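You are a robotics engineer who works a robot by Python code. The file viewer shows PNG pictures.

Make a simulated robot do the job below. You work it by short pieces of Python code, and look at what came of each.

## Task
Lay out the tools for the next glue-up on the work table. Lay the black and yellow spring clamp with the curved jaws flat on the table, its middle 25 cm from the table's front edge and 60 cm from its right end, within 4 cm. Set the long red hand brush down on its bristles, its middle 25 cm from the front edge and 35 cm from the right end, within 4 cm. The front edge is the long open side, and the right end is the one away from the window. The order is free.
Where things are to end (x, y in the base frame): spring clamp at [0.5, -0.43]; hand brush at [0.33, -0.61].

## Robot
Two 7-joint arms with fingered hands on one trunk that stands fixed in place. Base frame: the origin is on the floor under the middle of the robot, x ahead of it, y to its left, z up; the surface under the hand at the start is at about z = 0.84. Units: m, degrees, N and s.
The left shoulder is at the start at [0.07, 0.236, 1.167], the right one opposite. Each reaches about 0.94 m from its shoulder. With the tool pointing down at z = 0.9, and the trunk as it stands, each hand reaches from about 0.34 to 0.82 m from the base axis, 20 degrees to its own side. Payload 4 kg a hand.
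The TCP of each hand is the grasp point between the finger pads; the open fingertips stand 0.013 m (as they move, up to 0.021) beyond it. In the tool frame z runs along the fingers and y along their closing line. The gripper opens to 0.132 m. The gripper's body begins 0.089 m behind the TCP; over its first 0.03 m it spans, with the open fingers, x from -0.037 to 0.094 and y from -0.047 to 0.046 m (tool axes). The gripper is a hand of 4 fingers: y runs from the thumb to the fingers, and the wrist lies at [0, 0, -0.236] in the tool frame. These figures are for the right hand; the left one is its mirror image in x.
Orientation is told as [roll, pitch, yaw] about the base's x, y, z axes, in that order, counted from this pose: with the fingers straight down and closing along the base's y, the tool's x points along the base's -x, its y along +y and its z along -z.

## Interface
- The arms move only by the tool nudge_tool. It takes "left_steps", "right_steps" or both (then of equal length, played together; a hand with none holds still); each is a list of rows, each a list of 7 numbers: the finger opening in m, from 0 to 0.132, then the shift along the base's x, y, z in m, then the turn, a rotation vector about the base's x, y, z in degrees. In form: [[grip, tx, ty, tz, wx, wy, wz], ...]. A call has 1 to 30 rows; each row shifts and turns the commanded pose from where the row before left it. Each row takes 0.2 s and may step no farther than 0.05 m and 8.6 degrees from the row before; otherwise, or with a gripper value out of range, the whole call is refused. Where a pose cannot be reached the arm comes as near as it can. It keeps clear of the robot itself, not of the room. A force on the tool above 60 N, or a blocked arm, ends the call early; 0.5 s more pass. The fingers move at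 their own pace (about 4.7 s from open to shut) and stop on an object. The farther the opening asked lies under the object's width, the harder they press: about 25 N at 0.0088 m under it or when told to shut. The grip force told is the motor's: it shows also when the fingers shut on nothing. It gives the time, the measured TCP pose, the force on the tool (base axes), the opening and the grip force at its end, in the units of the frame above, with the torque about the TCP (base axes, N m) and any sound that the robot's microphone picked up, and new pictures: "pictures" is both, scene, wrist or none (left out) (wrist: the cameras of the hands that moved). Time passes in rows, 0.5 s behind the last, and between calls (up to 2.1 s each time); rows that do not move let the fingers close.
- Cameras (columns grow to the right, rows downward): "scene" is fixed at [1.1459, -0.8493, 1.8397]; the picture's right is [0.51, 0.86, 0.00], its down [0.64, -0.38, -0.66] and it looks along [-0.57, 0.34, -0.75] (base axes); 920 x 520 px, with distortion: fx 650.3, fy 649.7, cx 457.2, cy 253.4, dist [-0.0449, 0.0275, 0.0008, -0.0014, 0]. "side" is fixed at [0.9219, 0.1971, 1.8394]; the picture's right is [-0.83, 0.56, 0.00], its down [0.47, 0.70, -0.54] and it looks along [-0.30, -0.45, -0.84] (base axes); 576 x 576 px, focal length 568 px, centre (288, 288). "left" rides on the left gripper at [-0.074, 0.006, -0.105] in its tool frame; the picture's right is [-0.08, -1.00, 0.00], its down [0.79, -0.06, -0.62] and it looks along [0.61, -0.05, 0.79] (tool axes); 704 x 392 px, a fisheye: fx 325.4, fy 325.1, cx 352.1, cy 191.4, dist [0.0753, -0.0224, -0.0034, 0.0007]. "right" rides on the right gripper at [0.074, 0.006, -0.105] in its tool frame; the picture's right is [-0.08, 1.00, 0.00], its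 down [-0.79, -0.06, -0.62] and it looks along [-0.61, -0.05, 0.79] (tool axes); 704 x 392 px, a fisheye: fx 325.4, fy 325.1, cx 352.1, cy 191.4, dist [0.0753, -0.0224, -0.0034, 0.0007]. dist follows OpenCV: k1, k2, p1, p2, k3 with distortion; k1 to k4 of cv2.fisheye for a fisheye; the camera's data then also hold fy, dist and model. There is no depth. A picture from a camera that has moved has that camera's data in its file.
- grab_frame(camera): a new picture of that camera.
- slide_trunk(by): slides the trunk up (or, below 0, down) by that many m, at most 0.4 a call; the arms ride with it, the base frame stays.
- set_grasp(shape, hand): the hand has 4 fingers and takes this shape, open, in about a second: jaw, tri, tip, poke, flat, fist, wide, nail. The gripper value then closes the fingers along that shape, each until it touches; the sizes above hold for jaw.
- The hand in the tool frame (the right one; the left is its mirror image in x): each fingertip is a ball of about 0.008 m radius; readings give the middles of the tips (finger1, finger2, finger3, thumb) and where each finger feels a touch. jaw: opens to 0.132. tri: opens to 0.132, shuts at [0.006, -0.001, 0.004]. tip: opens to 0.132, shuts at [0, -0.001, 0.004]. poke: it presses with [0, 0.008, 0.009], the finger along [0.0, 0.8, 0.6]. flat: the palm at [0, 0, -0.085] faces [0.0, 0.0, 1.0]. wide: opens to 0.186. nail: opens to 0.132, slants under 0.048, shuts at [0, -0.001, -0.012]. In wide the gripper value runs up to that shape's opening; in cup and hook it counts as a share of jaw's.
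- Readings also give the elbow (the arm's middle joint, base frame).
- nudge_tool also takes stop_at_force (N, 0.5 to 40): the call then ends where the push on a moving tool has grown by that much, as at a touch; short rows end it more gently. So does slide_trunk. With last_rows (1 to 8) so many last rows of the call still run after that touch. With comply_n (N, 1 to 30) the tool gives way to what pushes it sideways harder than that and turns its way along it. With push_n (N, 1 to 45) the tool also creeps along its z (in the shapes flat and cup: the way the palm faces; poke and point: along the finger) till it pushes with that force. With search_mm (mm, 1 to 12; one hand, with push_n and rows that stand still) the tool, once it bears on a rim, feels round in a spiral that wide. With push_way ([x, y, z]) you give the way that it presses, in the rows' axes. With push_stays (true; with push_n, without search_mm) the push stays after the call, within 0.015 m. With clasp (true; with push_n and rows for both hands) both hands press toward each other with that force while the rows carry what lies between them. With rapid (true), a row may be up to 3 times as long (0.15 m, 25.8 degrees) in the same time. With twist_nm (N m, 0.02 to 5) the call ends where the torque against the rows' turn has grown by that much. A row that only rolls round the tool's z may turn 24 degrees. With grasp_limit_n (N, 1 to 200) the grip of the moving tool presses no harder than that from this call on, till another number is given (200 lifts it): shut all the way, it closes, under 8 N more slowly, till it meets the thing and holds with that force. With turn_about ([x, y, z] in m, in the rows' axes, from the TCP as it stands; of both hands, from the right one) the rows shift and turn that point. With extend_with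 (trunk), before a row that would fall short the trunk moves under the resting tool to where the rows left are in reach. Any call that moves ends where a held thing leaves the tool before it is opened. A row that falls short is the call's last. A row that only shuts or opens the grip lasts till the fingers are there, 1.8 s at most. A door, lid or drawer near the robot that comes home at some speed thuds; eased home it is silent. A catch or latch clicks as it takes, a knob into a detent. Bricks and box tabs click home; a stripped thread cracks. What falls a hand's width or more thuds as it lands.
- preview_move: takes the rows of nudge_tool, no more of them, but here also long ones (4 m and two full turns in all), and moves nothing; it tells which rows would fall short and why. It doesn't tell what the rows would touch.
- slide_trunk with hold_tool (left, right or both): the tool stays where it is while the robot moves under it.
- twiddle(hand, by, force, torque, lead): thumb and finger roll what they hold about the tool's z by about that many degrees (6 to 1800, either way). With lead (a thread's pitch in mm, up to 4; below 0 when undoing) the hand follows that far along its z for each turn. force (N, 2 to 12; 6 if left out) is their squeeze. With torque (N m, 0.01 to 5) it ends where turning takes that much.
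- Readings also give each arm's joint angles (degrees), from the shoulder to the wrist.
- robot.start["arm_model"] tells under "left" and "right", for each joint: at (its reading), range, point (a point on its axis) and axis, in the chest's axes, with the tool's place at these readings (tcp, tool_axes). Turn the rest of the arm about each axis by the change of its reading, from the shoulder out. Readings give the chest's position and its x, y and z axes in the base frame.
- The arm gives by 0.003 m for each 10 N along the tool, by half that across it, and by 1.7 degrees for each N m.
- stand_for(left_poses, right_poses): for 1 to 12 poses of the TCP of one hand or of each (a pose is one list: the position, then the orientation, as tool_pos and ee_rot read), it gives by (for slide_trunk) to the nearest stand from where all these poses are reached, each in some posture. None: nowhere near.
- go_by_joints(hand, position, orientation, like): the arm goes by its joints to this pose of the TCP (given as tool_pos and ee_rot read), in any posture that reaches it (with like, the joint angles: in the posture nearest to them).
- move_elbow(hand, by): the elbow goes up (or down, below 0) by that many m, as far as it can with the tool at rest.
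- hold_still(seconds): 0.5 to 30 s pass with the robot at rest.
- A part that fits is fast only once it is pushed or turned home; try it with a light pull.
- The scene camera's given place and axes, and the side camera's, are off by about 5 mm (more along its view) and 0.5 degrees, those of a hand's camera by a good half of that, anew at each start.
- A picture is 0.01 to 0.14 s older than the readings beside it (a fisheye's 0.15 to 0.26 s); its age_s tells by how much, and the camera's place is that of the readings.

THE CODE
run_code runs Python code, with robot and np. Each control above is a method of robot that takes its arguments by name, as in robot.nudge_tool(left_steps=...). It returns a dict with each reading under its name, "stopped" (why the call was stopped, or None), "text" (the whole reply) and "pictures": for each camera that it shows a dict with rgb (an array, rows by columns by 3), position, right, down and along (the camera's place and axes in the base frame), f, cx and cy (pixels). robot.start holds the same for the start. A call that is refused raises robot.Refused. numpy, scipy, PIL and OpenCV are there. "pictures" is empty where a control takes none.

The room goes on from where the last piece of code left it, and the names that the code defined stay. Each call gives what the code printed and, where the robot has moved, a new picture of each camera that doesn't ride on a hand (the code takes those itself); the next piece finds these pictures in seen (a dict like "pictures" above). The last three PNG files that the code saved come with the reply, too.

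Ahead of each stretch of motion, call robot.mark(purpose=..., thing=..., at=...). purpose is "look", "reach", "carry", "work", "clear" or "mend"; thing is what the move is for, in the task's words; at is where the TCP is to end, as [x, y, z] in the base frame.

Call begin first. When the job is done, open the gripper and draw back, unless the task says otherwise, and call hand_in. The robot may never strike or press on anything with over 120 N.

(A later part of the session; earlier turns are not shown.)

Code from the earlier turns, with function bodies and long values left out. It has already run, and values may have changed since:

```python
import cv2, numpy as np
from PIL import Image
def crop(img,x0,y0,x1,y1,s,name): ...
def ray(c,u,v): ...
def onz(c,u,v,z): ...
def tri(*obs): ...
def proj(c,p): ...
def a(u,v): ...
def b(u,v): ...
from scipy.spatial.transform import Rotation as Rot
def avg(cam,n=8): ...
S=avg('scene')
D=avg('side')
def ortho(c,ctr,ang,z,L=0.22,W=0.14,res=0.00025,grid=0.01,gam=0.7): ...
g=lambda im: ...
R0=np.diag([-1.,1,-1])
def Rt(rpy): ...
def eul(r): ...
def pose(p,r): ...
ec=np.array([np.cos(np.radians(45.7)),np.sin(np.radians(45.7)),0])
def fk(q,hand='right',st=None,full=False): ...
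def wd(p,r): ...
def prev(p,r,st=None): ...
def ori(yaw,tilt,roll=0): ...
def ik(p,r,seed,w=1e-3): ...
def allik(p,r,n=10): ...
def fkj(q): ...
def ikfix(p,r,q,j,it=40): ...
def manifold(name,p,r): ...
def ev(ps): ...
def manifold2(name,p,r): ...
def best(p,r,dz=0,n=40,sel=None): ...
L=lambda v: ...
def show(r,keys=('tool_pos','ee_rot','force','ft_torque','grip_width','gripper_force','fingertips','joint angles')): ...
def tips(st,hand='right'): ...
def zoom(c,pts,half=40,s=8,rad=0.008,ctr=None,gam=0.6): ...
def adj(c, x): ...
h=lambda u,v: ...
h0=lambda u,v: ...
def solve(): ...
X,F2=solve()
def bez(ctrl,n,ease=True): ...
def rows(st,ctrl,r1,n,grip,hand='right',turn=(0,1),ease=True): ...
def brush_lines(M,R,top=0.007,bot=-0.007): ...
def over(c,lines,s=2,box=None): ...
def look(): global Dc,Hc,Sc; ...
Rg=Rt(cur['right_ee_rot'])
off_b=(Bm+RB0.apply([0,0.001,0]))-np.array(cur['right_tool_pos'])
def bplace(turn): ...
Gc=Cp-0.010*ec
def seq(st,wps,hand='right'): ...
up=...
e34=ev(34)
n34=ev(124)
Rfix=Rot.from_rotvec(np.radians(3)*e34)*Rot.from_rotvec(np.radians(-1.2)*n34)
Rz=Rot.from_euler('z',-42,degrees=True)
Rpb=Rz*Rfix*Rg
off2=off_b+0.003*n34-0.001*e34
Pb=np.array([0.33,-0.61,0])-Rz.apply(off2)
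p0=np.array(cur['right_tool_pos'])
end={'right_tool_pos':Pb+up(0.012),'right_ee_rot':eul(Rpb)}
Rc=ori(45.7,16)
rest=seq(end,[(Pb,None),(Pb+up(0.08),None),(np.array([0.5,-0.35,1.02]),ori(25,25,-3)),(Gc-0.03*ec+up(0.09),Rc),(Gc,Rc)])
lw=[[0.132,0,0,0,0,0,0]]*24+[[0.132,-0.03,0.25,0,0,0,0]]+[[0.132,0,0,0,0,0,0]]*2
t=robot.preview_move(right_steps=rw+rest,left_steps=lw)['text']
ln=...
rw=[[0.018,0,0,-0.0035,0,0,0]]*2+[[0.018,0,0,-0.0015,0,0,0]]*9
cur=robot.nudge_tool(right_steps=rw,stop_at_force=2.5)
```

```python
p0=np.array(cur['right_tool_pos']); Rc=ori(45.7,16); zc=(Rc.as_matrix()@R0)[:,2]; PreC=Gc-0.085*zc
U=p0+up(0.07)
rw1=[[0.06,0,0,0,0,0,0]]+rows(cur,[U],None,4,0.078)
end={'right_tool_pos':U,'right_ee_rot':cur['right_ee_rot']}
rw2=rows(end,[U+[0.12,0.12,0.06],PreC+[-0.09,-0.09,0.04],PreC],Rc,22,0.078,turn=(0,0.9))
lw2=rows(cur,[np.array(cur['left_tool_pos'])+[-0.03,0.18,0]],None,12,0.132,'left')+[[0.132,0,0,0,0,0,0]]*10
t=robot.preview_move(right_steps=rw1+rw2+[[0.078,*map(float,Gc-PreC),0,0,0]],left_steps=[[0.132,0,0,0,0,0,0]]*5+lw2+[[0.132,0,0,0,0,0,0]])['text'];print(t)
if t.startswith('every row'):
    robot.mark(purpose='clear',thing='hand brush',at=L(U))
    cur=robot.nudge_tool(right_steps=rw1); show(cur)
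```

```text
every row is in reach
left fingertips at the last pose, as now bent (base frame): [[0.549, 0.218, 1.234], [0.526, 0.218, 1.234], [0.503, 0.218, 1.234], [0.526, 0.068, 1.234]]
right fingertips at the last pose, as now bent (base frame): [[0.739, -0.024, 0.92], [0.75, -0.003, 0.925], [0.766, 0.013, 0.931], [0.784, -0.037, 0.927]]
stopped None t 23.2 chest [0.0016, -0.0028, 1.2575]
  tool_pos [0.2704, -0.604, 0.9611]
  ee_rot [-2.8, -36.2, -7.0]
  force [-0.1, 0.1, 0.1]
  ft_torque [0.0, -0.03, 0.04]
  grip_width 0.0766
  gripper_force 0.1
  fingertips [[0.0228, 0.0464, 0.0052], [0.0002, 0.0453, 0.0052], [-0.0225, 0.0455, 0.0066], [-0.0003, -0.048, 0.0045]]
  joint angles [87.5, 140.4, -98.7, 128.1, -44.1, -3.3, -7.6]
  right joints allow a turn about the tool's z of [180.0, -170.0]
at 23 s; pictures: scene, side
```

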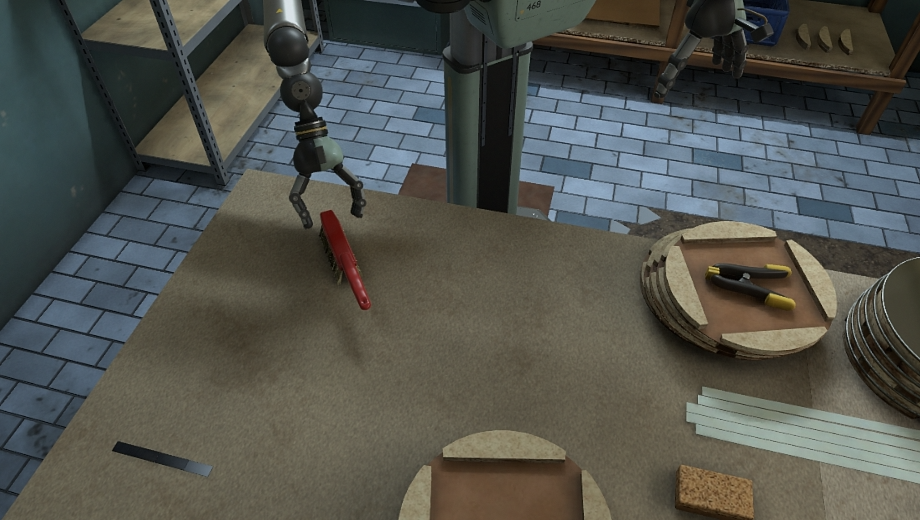

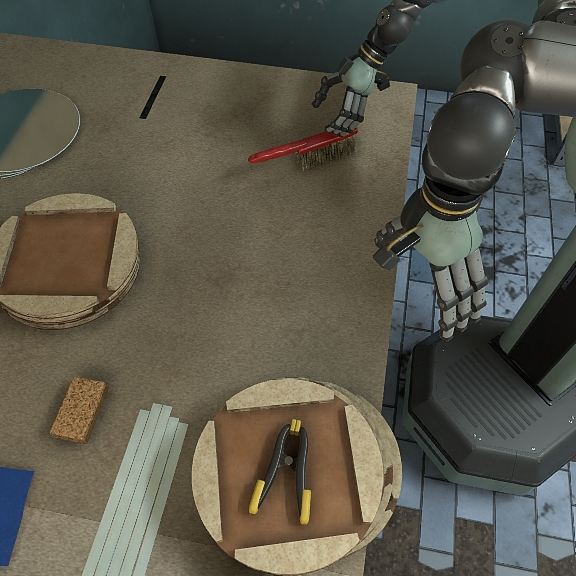

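```python
U=np.array(cur['right_tool_pos'])
rw2=rows(cur,[U+[0.12,0.12,0.06],PreC+[-0.09,-0.09,0.04],PreC],Rc,22,0.078,turn=(0,0.9))
print(max(np.linalg.norm(r[1:4]) for r in rw2))
t=robot.preview_move(right_steps=rw2+[[0.078,*map(float,Gc-PreC),0,0,0]],left_steps=lw2+[[0.132,0,0,0,0,0,0]])['text'];print(t)
if t.startswith('every row'):
    robot.mark(purpose='reach',thing='spring clamp',at=L(Gc))
    cur=robot.nudge_tool(right_steps=rw2,left_steps=lw2); show(cur); print(cur['left_tool_pos']); look()
    H3=Hc
    Image.fromarray(over(Hc,[])).save('a.png')
    Image.fromarray(over(Hc,[],5,(200,0,500,220))).save('b.png')
```

```text
0.04512565209274621
every row is in reach
left fingertips at the last pose, as now bent (base frame): [[0.549, 0.218, 1.234], [0.526, 0.218, 1.234], [0.503, 0.218, 1.234], [0.526, 0.068, 1.234]]
right fingertips at the last pose, as now bent (base frame): [[0.722, -0.004, 0.918], [0.737, 0.012, 0.924], [0.753, 0.028, 0.93], [0.804, -0.054, 0.925]]
stopped None t 28.6 chest [0.0059, 0.0008, 1.2563]
  tool_pos [0.755, -0.0355, 1.0121]
  ee_rot [0.0, -16.3, 45.4]
  force [-0.2, 0.1, 0.2]
  ft_torque [0.01, -0.03, -0.01]
  grip_width 0.0766
  gripper_force 0.1
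  fingertips [[0.0221, 0.0475, 0.0055], [0.0002, 0.0453, 0.0052], [-0.0225, 0.0455, 0.0066], [-0.0003, -0.048, 0.0045]]
  joint angles [101.1, -1.9, -113.3, 33.1, -68.3, 27.9, -3.7]
  left joints allow a turn about the tool's z of [60.0, -290.0]
  right joints allow a turn about the tool's z of [190.0, -200.0]
[0.527, 0.144, 1.2388]
at 29 s; pictures: scene, side, a.png, b.png
```

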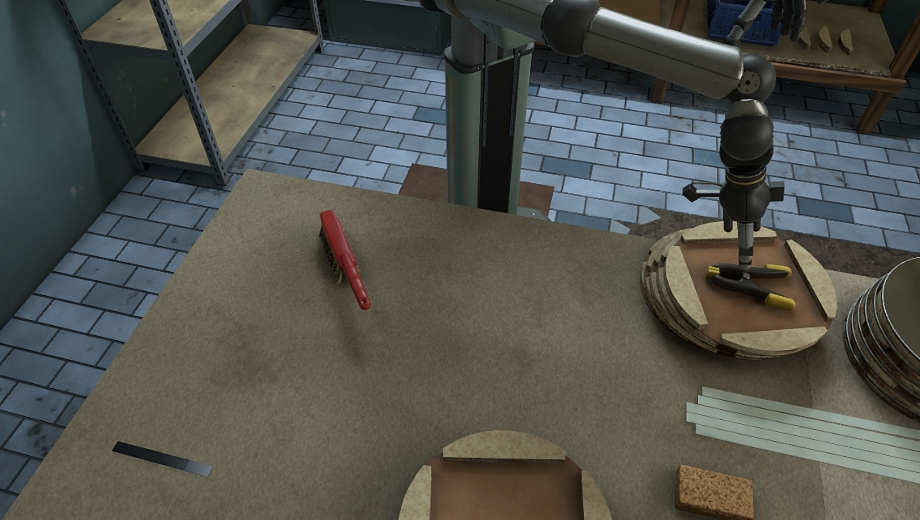

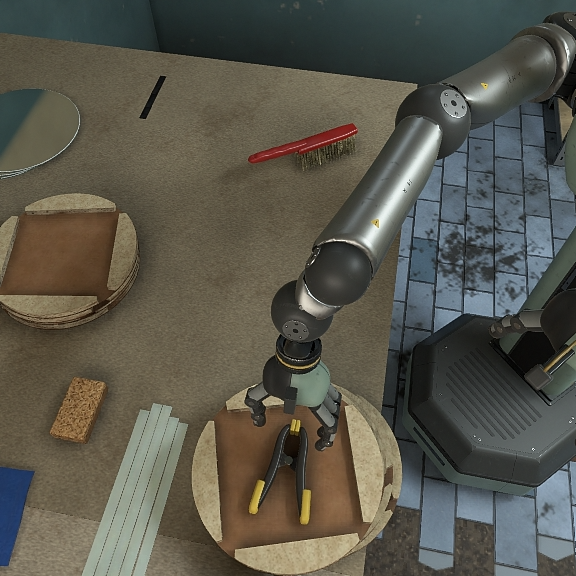

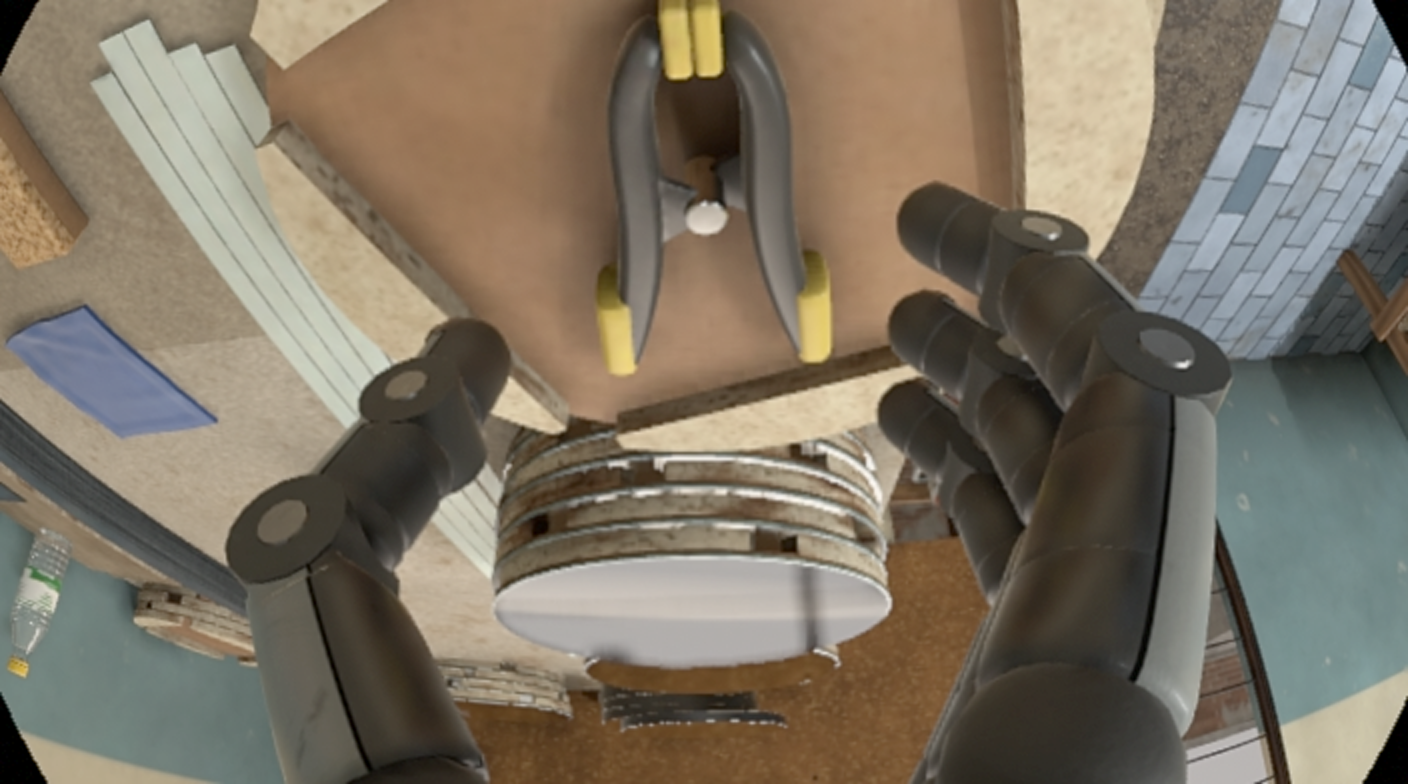

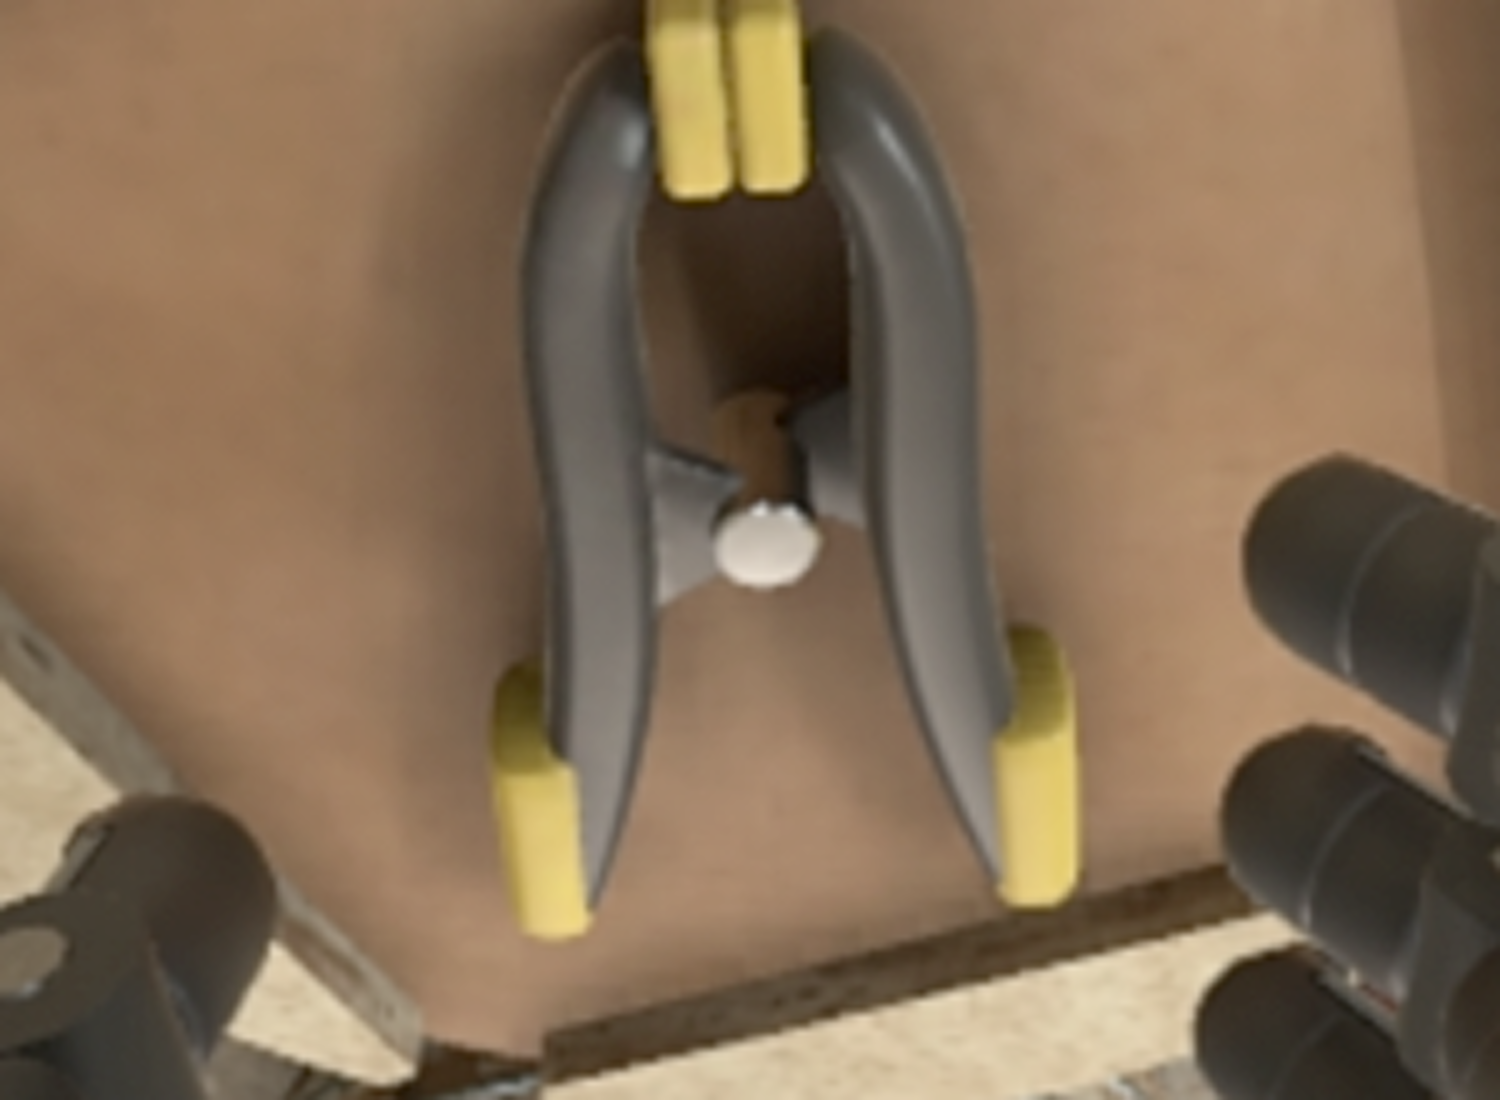

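```python
Sa=adj(S,X[0]);Da=adj(D,X[1])
hb=lambda u,v:(H3,200+(u+.5)/5-.5,(v+.5)/5-.5)
A_=lambda u,v:(Sa,)+a(u,v)[1:]; B_=lambda u,v:(Da,)+b(u,v)[1:]
piv,e=tri(hb(767,544),A_(745,302),B_(746,541));print('pivot top',piv,e, onz(*hb(767,544),piv[2]))
def below(c,u,v,p):
    o,d=ray(c,u,v);s=(p[:2]-o[:2])@d[:2]/(d[:2]@d[:2]);return o+s*d
print('pin bottom',below(*hb(757,388),piv-0.0063*ec))
c1,e=tri((H3,*h(617,434)),A_(1073,470),B_(585,808));print('far seg corner',c1,e,below(H3,*h(617,413),c1))
c2,e=tri((H3,*h(272,141)),A_(648,537),B_(520,423));print('seg corner',c2,e,below(H3,*h(290,121),c2))
RC0=Rot.from_euler('z',45.7,degrees=True)
for n,uv,z in [('pads inner end',(735,195),0.935),('handle L',(552,938),0.932),('handle R',(1038,905),0.932),('sideL',(520,300),0.924),('sideR',(975,290),0.924),('sideL2',(540,480),0.924),('sideR2',(983,470),0.924)]:
    print(n,RC0.inv().apply(onz(*hb(*uv),z)-piv))
print('tips at grasp',RC0.inv().apply(tips(cur)-cur['right_tool_pos']+Gc-[piv[0],piv[1],0]))
for k in F2:
    if 'seg' in k: print(k,RC0.inv().apply(F2[k]-[piv[0],piv[1],0]))
```

```text
pivot top [ 0.7747 -0.0136  0.935 ] [0.0009, 0.0007, 0.0009] [ 0.7736 -0.0138  0.935 ]
pin bottom [ 0.77   -0.0179  0.9091]
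far seg corner [0.9119 0.0482 0.9238] [0.0012, 0.0006, 0.0012] [0.9117 0.0485 0.9108]
seg corner [ 0.8402 -0.1397  0.9244] [0.0009, 0.0007, 0.0009] [ 0.8404 -0.1389  0.9105]
pads inner end [-0.0485  0.0009 -0.    ]
handle L [ 0.0805 -0.0407 -0.003 ]
handle R [ 0.08    0.0387 -0.003 ]
sideL [-0.0318 -0.0255 -0.011 ]
sideR [-0.0283  0.0271 -0.011 ]
sideL2 [-0.0053 -0.0276 -0.011 ]
sideR2 [-0.0017  0.0285 -0.011 ]
tips at grasp [[-0.0294  0.0474  0.9185]
 [-0.0085  0.0451  0.925 ]
 [ 0.0137  0.0452  0.93  ]
 [-0.0087 -0.0482  0.9258]]
seg bottom c [-0.0442 -0.1355  0.9259]
seg bottom c2 [ 0.1314 -0.0781  0.9248]
seg left c [-0.118   0.0561  0.9245]
seg left c2 [-0.0675 -0.1174  0.9243]
seg right c [0.0861 0.1191 0.926 ]
seg right c2 [ 0.1398 -0.0561  0.9254]
seg top corner A2 [0.0684 0.1251 0.9287]
at 29 s; pictures: none, as the robot has not moved
```

```python
Gc=np.array([piv[0],piv[1],0.9302])+RC0.apply([-0.009,0.002,0]); Rc=ori(45.5,14)
rw=rows(cur,[Gc+up(0.03)-0.002*ec,Gc+up(0.009)],Rc,6,0.078)
t=robot.preview_move(right_steps=rw+[[0.078,0,0,-0.009,0,0,0]])['text'];print(t)
if t.startswith('every row'):
    robot.mark(purpose='reach',thing='spring clamp',at=L(Gc))
    cur=robot.nudge_tool(right_steps=rw); show(cur,('tool_pos','ee_rot','force'))
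    if cur['stopped'] is None:
        cur=robot.nudge_tool(right_steps=rows(cur,[Gc],None,4,0.078,ease=False),stop_at_force=3); show(cur)
    print(RC0.inv().apply(tips(cur)-[piv[0],piv[1],0])); look()
    Image.fromarray(over(Hc,[])).save('a.png')
```

```text
every row is in reach
right fingertips at the last pose, as now bent (base frame): [[0.716, -0.004, 0.919], [0.732, 0.012, 0.924], [0.748, 0.028, 0.929], [0.799, -0.054, 0.925]]
stopped None t 31.0 chest [0.0058, 0.0007, 1.2564]
  tool_pos [0.7649, -0.0227, 0.9387]
  ee_rot [0.2, -14.0, 45.5]
  force [0.7, 0.4, 0.7]
  right joints allow a turn about the tool's z of [160.0, -190.0]
stopped None t 32.3 chest [0.0061, 0.0009, 1.2564]
  tool_pos [0.767, -0.0186, 0.9292]
  ee_rot [0.2, -13.9, 45.5]
  force [0.8, 0.1, -0.1]
  ft_torque [-0.02, -0.03, 0.01]
  grip_width 0.0766
  gripper_force 0.1
  fingertips [[0.0221, 0.0475, 0.0055], [0.0002, 0.0453, 0.0052], [-0.0225, 0.0455, 0.0066], [-0.0003, -0.048, 0.0045]]
  joint angles [93.6, -12.4, -141.2, 21.8, -47.8, 47.8, 12.5]
  right joints allow a turn about the tool's z of [160.0, -190.0]
[[-0.0289  0.0496  0.9187]
 [-0.0077  0.0473  0.9243]
 [ 0.0147  0.0475  0.9284]
 [-0.0076 -0.046   0.9247]]
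at 32 s; pictures: scene, side, a.png
```

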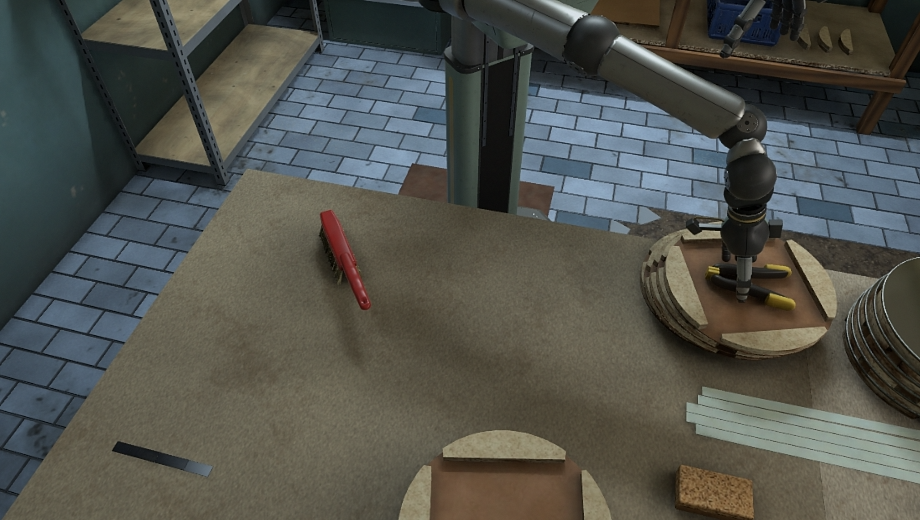

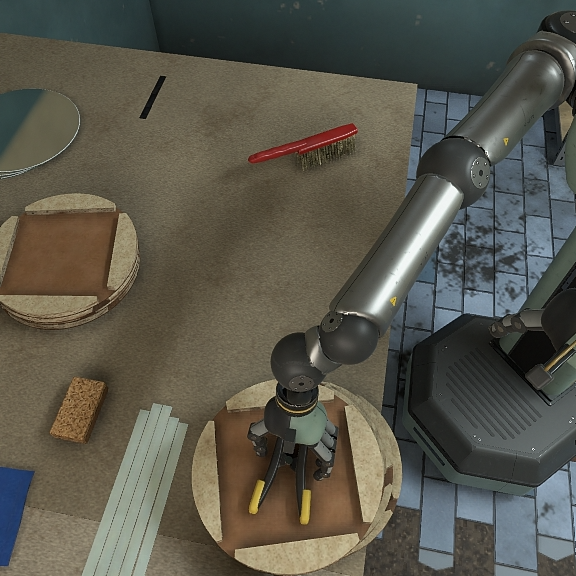

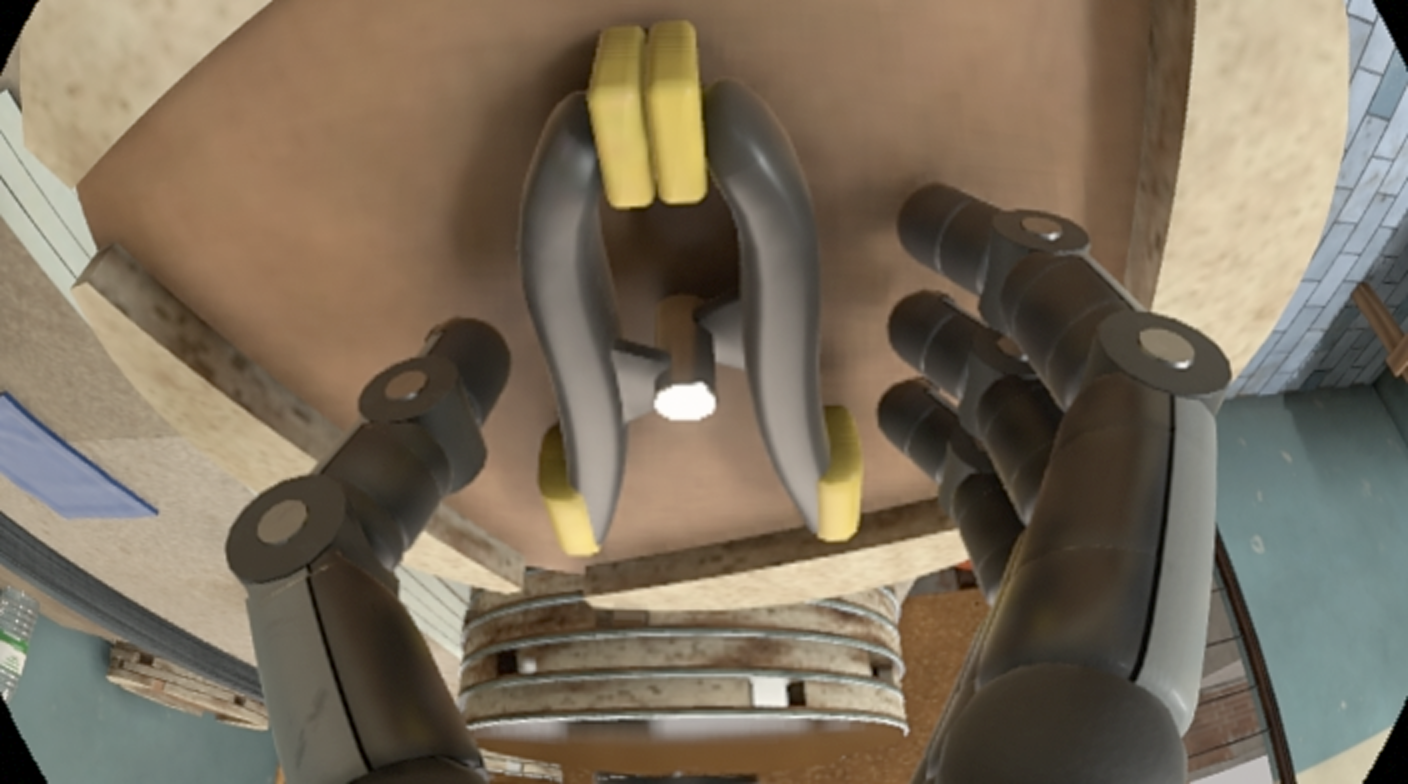

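```python
robot.mark(purpose='reach',thing='spring clamp',at=L(Gc))
cur=robot.nudge_tool(right_steps=[[0.04,0,0,0,0,0,0]],grasp_limit_n=14); show(cur)
print(RC0.inv().apply(tips(cur)-[piv[0],piv[1],0])); look(); grab_c=cur; H4=Hc
Image.fromarray(over(Hc,[])).save('a.png')
```

```text
stopped None t 33.7 chest [0.006, 0.0008, 1.2564]
  tool_pos [0.767, -0.0187, 0.9294]
  ee_rot [0.2, -13.9, 45.5]
  force [-0.6, 0.3, 0.6]
  ft_torque [0.01, 0.02, 0.02]
  grip_width 0.0505
  gripper_force 14.6
  fingertips [[0.0242, 0.0317, 0.005], [0.0003, 0.0334, 0.0047], [-0.0232, 0.0339, 0.0047], [-0.0003, -0.0349, 0.004]]
  joint angles [93.6, -12.4, -141.1, 21.9, -47.8, 47.7, 12.4]
  left_mean force [0.09, 0.08, -0.13]
  right_mean force [0.13, -0.15, 0.13]
  right_touch [[0.0217, 0.0262, 0.0052], [0.0002, 0.0285, 0.0055], [-0.0232, 0.0281, 0.007], [-0.0002, -0.0277, 0.0055]]
  right joints allow a turn about the tool's z of [160.0, -190.0]
[[-0.0312  0.0337  0.9188]
 [-0.008   0.0354  0.9249]
 [ 0.0148  0.0358  0.9305]
 [-0.0078 -0.0329  0.9255]]
at 34 s; pictures: scene, side, a.png
```

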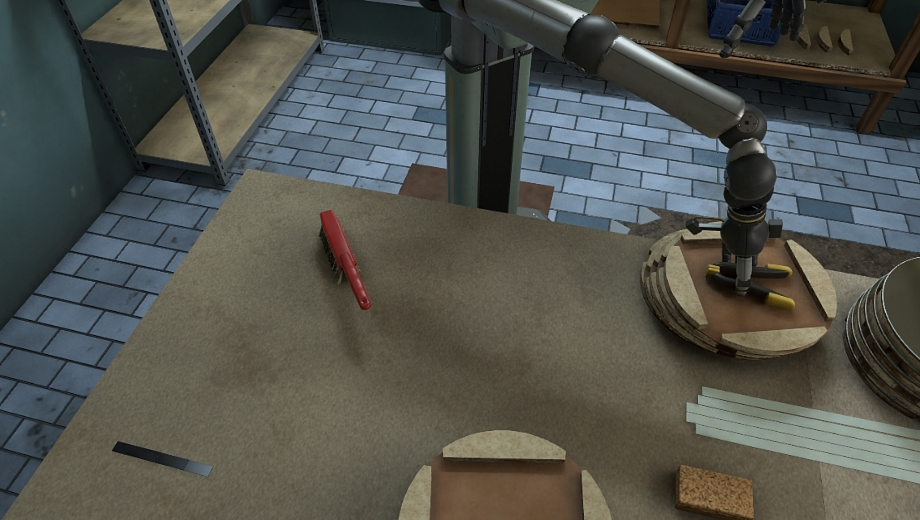

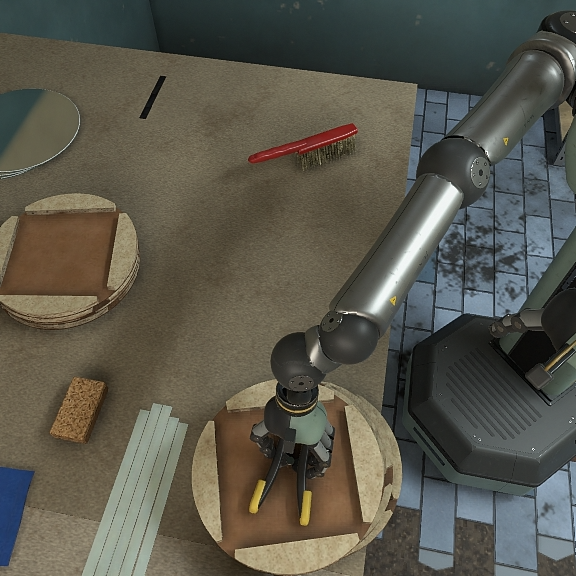

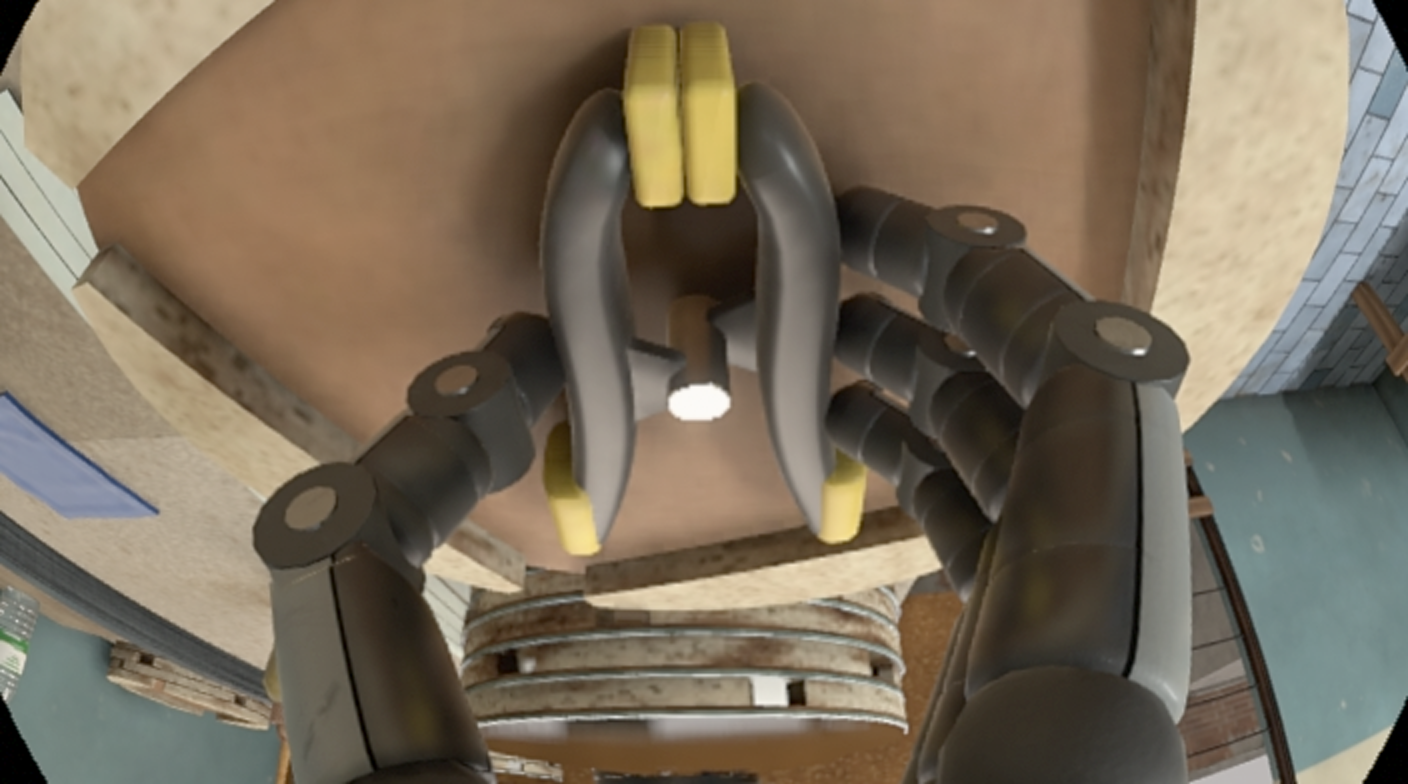

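```python
p0=np.array(cur['right_tool_pos']);Rgc=Rt(cur['right_ee_rot'])
Rz=Rot.from_euler('z',-51,degrees=True);Rpc=Rz*Rgc
off_c=0.018*ev(44)
Pc=np.array([0.5,-0.43,0.863])-Rz.apply(off_c)
rw=rows(cur,[p0+up(0.13),Pc+[0.03,0.04,0.17],Pc+up(0.013)],Rpc,24,0.04,turn=(0.1,0.9))
pp=p0+np.cumsum(np.array(rw)[:,1:4],0)
print([(round(float(np.linalg.norm((p-p0)[:2])),3),round(float(p[2]-0.02),3)) for p in pp])
okc=all((p[2]-0.02>0.94) for p in pp if 0.025<np.linalg.norm((p-p0)[:2])<0.28)
t=robot.preview_move(right_steps=rw+[[0.04,0,0,-0.02,0,0,0],[0.08,-0.03,0,0.16,0,0,0]])['text'];print(okc,t)
if okc and t.startswith('every row'):
    robot.mark(purpose='carry',thing='spring clamp',at=L(Pc))
    cur=robot.nudge_tool(right_steps=rw); show(cur); look()
    Image.fromarray(over(Hc,[])).save('a.png')
```

```text
[(0.001, 0.92), (0.006, 0.933), (0.015, 0.947), (0.031, 0.96), (0.051, 0.971), (0.075, 0.979), (0.101, 0.985), (0.13, 0.99), (0.16, 0.992), (0.191, 0.992), (0.222, 0.991), (0.254, 0.988), (0.286, 0.983), (0.317, 0.977), (0.347, 0.969), (0.375, 0.959), (0.402, 0.948), (0.426, 0.935), (0.447, 0.922), (0.465, 0.907), (0.478, 0.892), (0.488, 0.878), (0.495, 0.866), (0.499, 0.856)]
True every row is in reach
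right fingertips at the last pose, as now bent (base frame): [[0.433, -0.393, 1.006], [0.456, -0.394, 1.012], [0.478, -0.395, 1.017], [0.449, -0.462, 1.012]]
stopped None t 39.6 chest [0.0034, -0.0023, 1.2564]
  tool_pos [0.4818, -0.4268, 0.8768]
  ee_rot [0.2, -14.2, -5.3]
  force [-0.3, -0.1, -0.7]
  ft_torque [0.01, 0.02, 0.02]
  grip_width 0.0501
  gripper_force 14.1
  fingertips [[0.0242, 0.0317, 0.005], [0.0003, 0.0334, 0.0047], [-0.0229, 0.0342, 0.0057], [-0.0003, -0.0349, 0.004]]
  joint angles [104.6, 76.5, -121.2, 113.5, -62.0, -12.6, 39.1]
  right_touch [[0.0216, 0.0261, 0.0044], [0.0003, 0.0276, 0.0062], [-0.0241, 0.0282, 0.0081], [-0.0005, -0.0276, 0.0047]]
  right joints allow a turn about the tool's z of [130.0, -210.0]
at 40 s; pictures: scene, side, a.png
```

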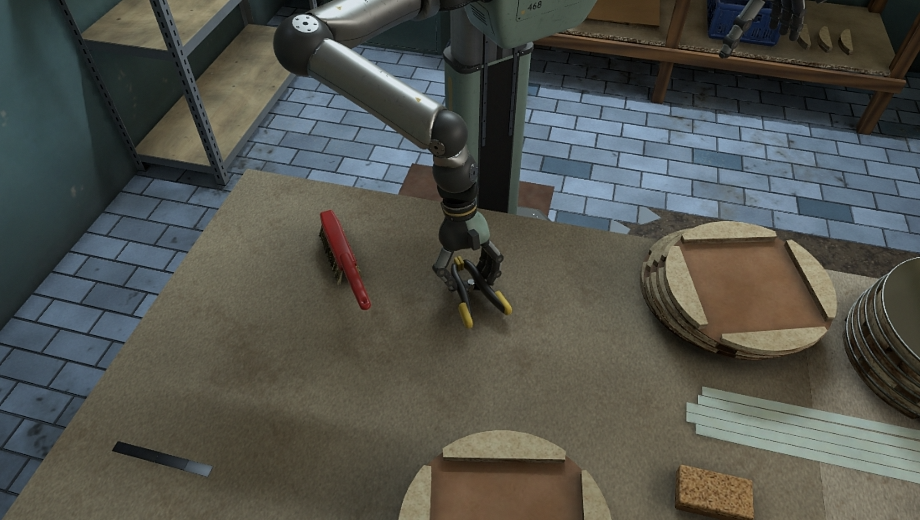

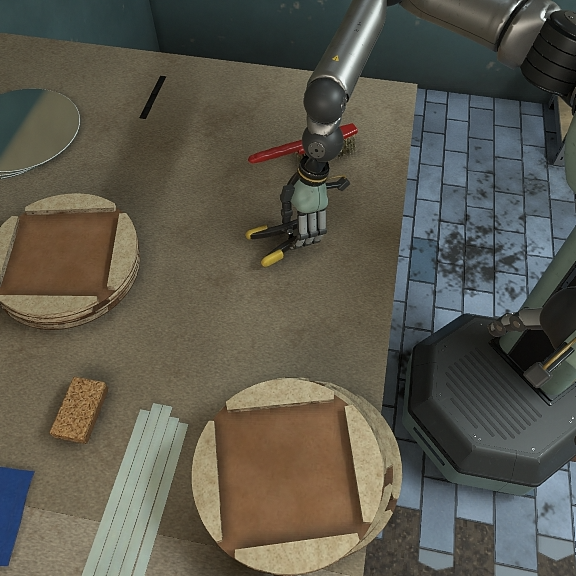

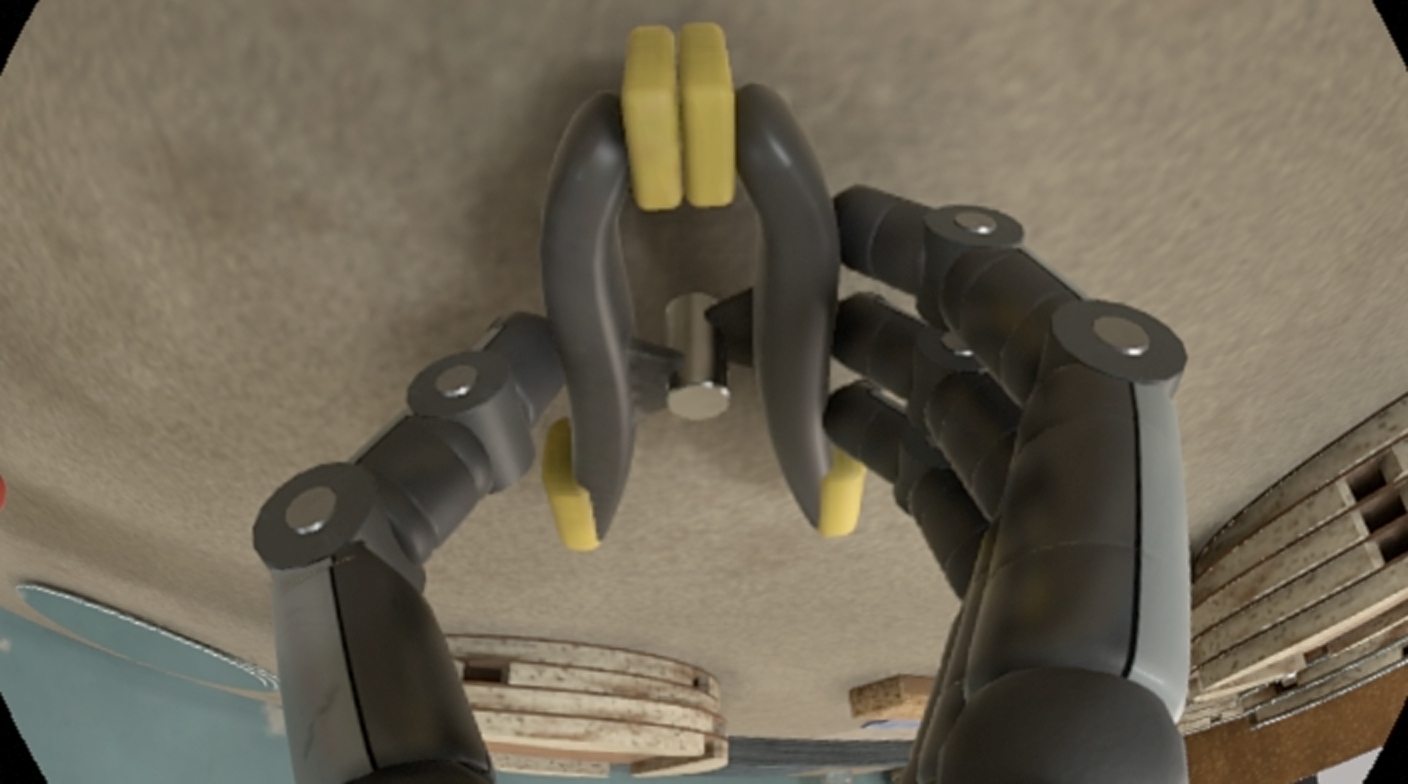

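```python
robot.mark(purpose='carry',thing='spring clamp',at=L(Pc))
rw=[[0.04,0,0,-0.004,0,0,0]]*2+[[0.04,0,0,-0.0018,0,0,0]]*9
cur=robot.nudge_tool(right_steps=rw,stop_at_force=2.5); show(cur); print(tips(cur))
```

```text
stopped stopped in row 8 (right hand): the force on the tool changed by as much as was asked; the commanded pose now lies on the row's line, as far along as the tool got t 41.8 chest [0.0032, -0.0025, 1.2564]
  tool_pos [0.4828, -0.426, 0.8619]
  ee_rot [0.3, -14.1, -5.3]
  force [-0.1, 0.3, 0.8]
  ft_torque [0.02, -0.05, 0.03]
  grip_width 0.0501
  gripper_force 14.1
  fingertips [[0.0242, 0.0317, 0.005], [0.0003, 0.0334, 0.0047], [-0.0229, 0.0342, 0.0057], [-0.0003, -0.0349, 0.004]]
  joint angles [102.3, 75.8, -121.6, 112.2, -59.5, -13.3, 38.2]
  right_touch [[0.022, 0.0258, 0.0047], [-0.0002, 0.0268, 0.0065], [-0.0235, 0.0276, 0.0068], [-0.0012, -0.0291, 0.0047]]
  right joints allow a turn about the tool's z of [130.0, -210.0]
  stopped in row 8 (right hand) the force on the tool changed by as much as was asked; the commanded pose now lies on the row's line, as far along as the tool got
[[ 0.4635 -0.3924  0.8513]
 [ 0.4867 -0.3928  0.8574]
 [ 0.5094 -0.3941  0.8621]
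 [ 0.4809 -0.4609  0.8579]]
at 42 s; pictures: scene, side
```

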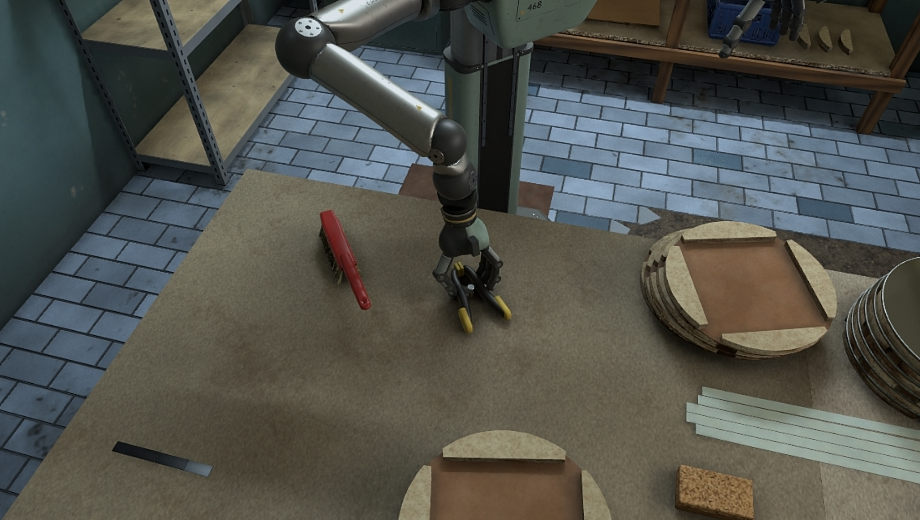

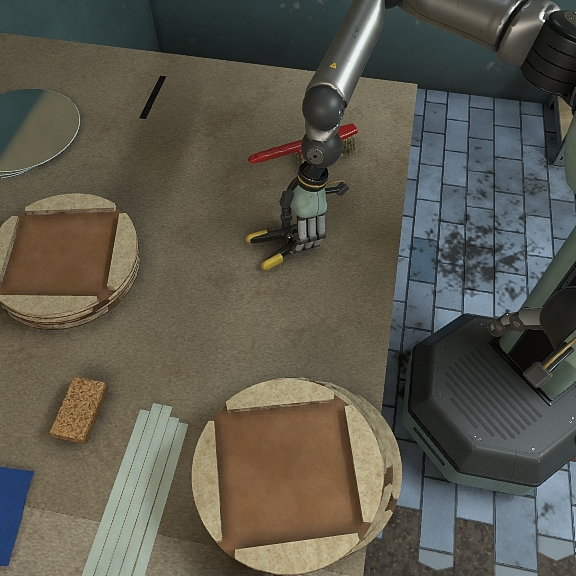

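```python
p0=np.array(cur['right_tool_pos']);E=p0+[-0.05,0,0.19]
rw=[[0.072,0,0,0,0,0,0]]+rows(cur,[p0+up(0.09),E],None,9,0.132)
t=robot.preview_move(right_steps=rw)['text'];print(t)
if t.startswith('every row'):
    robot.mark(purpose='clear',thing='spring clamp',at=L(E))
    cur=robot.nudge_tool(right_steps=rw); show(cur); look()
    th=np.linspace(0,2*np.pi,40)
    circ=lambda c,r:np.array(c)+r*np.stack([np.cos(th),np.sin(th),0*th],1)
    ln=[circ([0.5,-0.43,0.86],0.04),circ([0.5,-0.43,0.86],0.002),circ([0.33,-0.61,0.905],0.04),circ([0.33,-0.61,0.905],0.002)]
    Image.fromarray(over(Sc,ln,6,(300,190,540,350))).save('a.png')
    Image.fromarray(over(Dc,ln,6,(220,110,380,290))).save('b.png')
    df=lambda A,B:np.clip(np.abs(A['rgb'].astype(int)-B['rgb'].astype(int))*4,0,255).astype(np.uint8)
    Image.fromarray(np.hstack([df(Sc,S),df(Dc,D)[56:]])).save('c.png')
```

```text
right hand would fall short: row 10 (row 10: joint 3, 5 at its end (1 is at the shoulder); short by 0.008 m and 0.0 degrees; another posture of the arm reaches the last pose; with extend_with the robot looks for a place from which the rows are in reach)
right fingertips at the last pose, as now bent (base frame): [[0.413, -0.393, 1.041], [0.436, -0.394, 1.046], [0.458, -0.395, 1.051], [0.429, -0.462, 1.047]]
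at 42 s; pictures: scene, side
```

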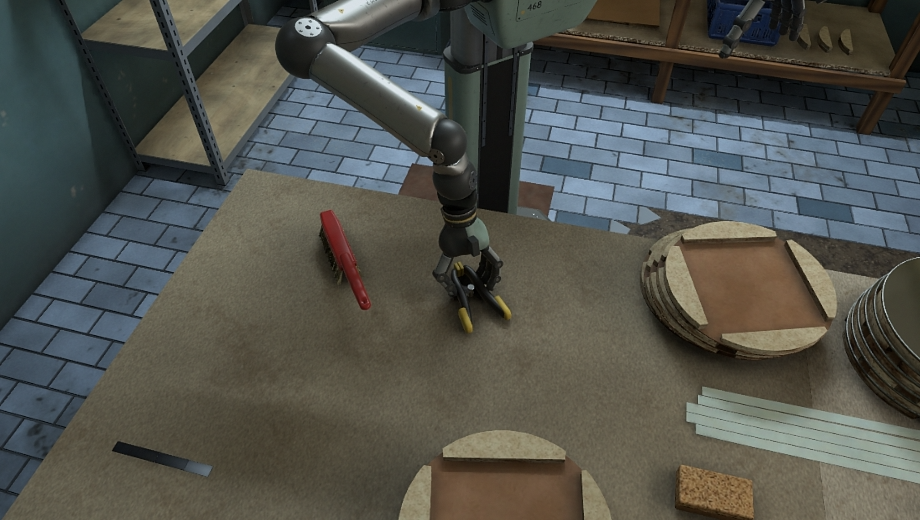

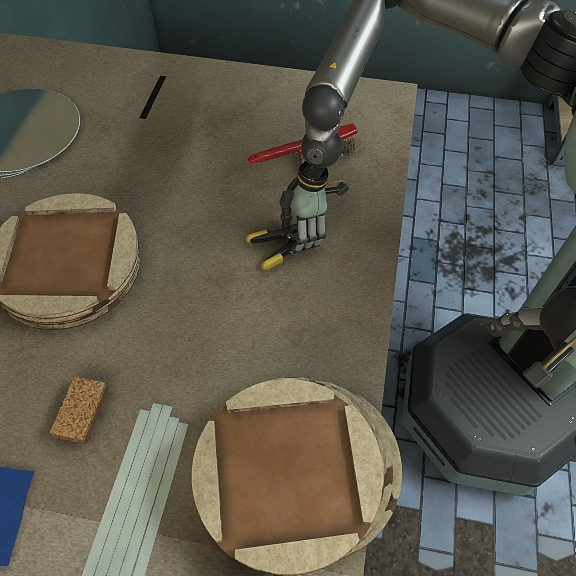

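```python
E=p0+[-0.02,0,0.17]
rw=[[0.072,0,0,0,0,0,0]]+rows(cur,[p0+up(0.09),E],None,9,0.132)
t=robot.preview_move(right_steps=rw)['text'];print(t)
if t.startswith('every row'):
    robot.mark(purpose='clear',thing='spring clamp',at=L(E))
    cur=robot.nudge_tool(right_steps=rw); show(cur); look()
    th=np.linspace(0,2*np.pi,40)
    circ=lambda c,r:np.array(c)+r*np.stack([np.cos(th),np.sin(th),0*th],1)
    ln=[circ([0.5,-0.43,0.86],0.04),circ([0.5,-0.43,0.86],0.002),circ([0.33,-0.61,0.905],0.04),circ([0.33,-0.61,0.905],0.002)]
    Image.fromarray(over(Sc,ln,6,(300,190,540,350))).save('a.png')
    Image.fromarray(over(Dc,ln,6,(220,110,380,290))).save('b.png')
    df=lambda A,B:np.clip(np.abs(A['rgb'].astype(int)-B['rgb'].astype(int))*4,0,255).astype(np.uint8)
    Image.fromarray(np.hstack([df(Sc,S),df(Dc,D)[56:]])).save('c.png')
```

```text
every row is in reach
right fingertips at the last pose, as now bent (base frame): [[0.443, -0.393, 1.021], [0.466, -0.394, 1.026], [0.488, -0.395, 1.031], [0.459, -0.462, 1.027]]
stopped None t 45.3 chest [0.0041, -0.0026, 1.2567]
  tool_pos [0.4602, -0.4262, 1.0296]
  ee_rot [0.2, -14.0, -5.3]
  force [0.3, -1.0, -0.5]
  ft_torque [-0.01, 0.0, 0.06]
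  grip_width 0.1318
  gripper_force 0.0
  fingertips [[0.0234, 0.0737, 0.0056], [-0.0003, 0.0745, 0.0055], [-0.0227, 0.0729, 0.0046], [0.0004, -0.0761, 0.0038]]
  joint angles [137.6, 78.8, -127.4, 121.1, -83.8, 2.2, 45.5]
  right joints allow a turn about the tool's z of [120.0, -210.0]
at 45 s; pictures: scene, side, a.png, b.png, c.png
```

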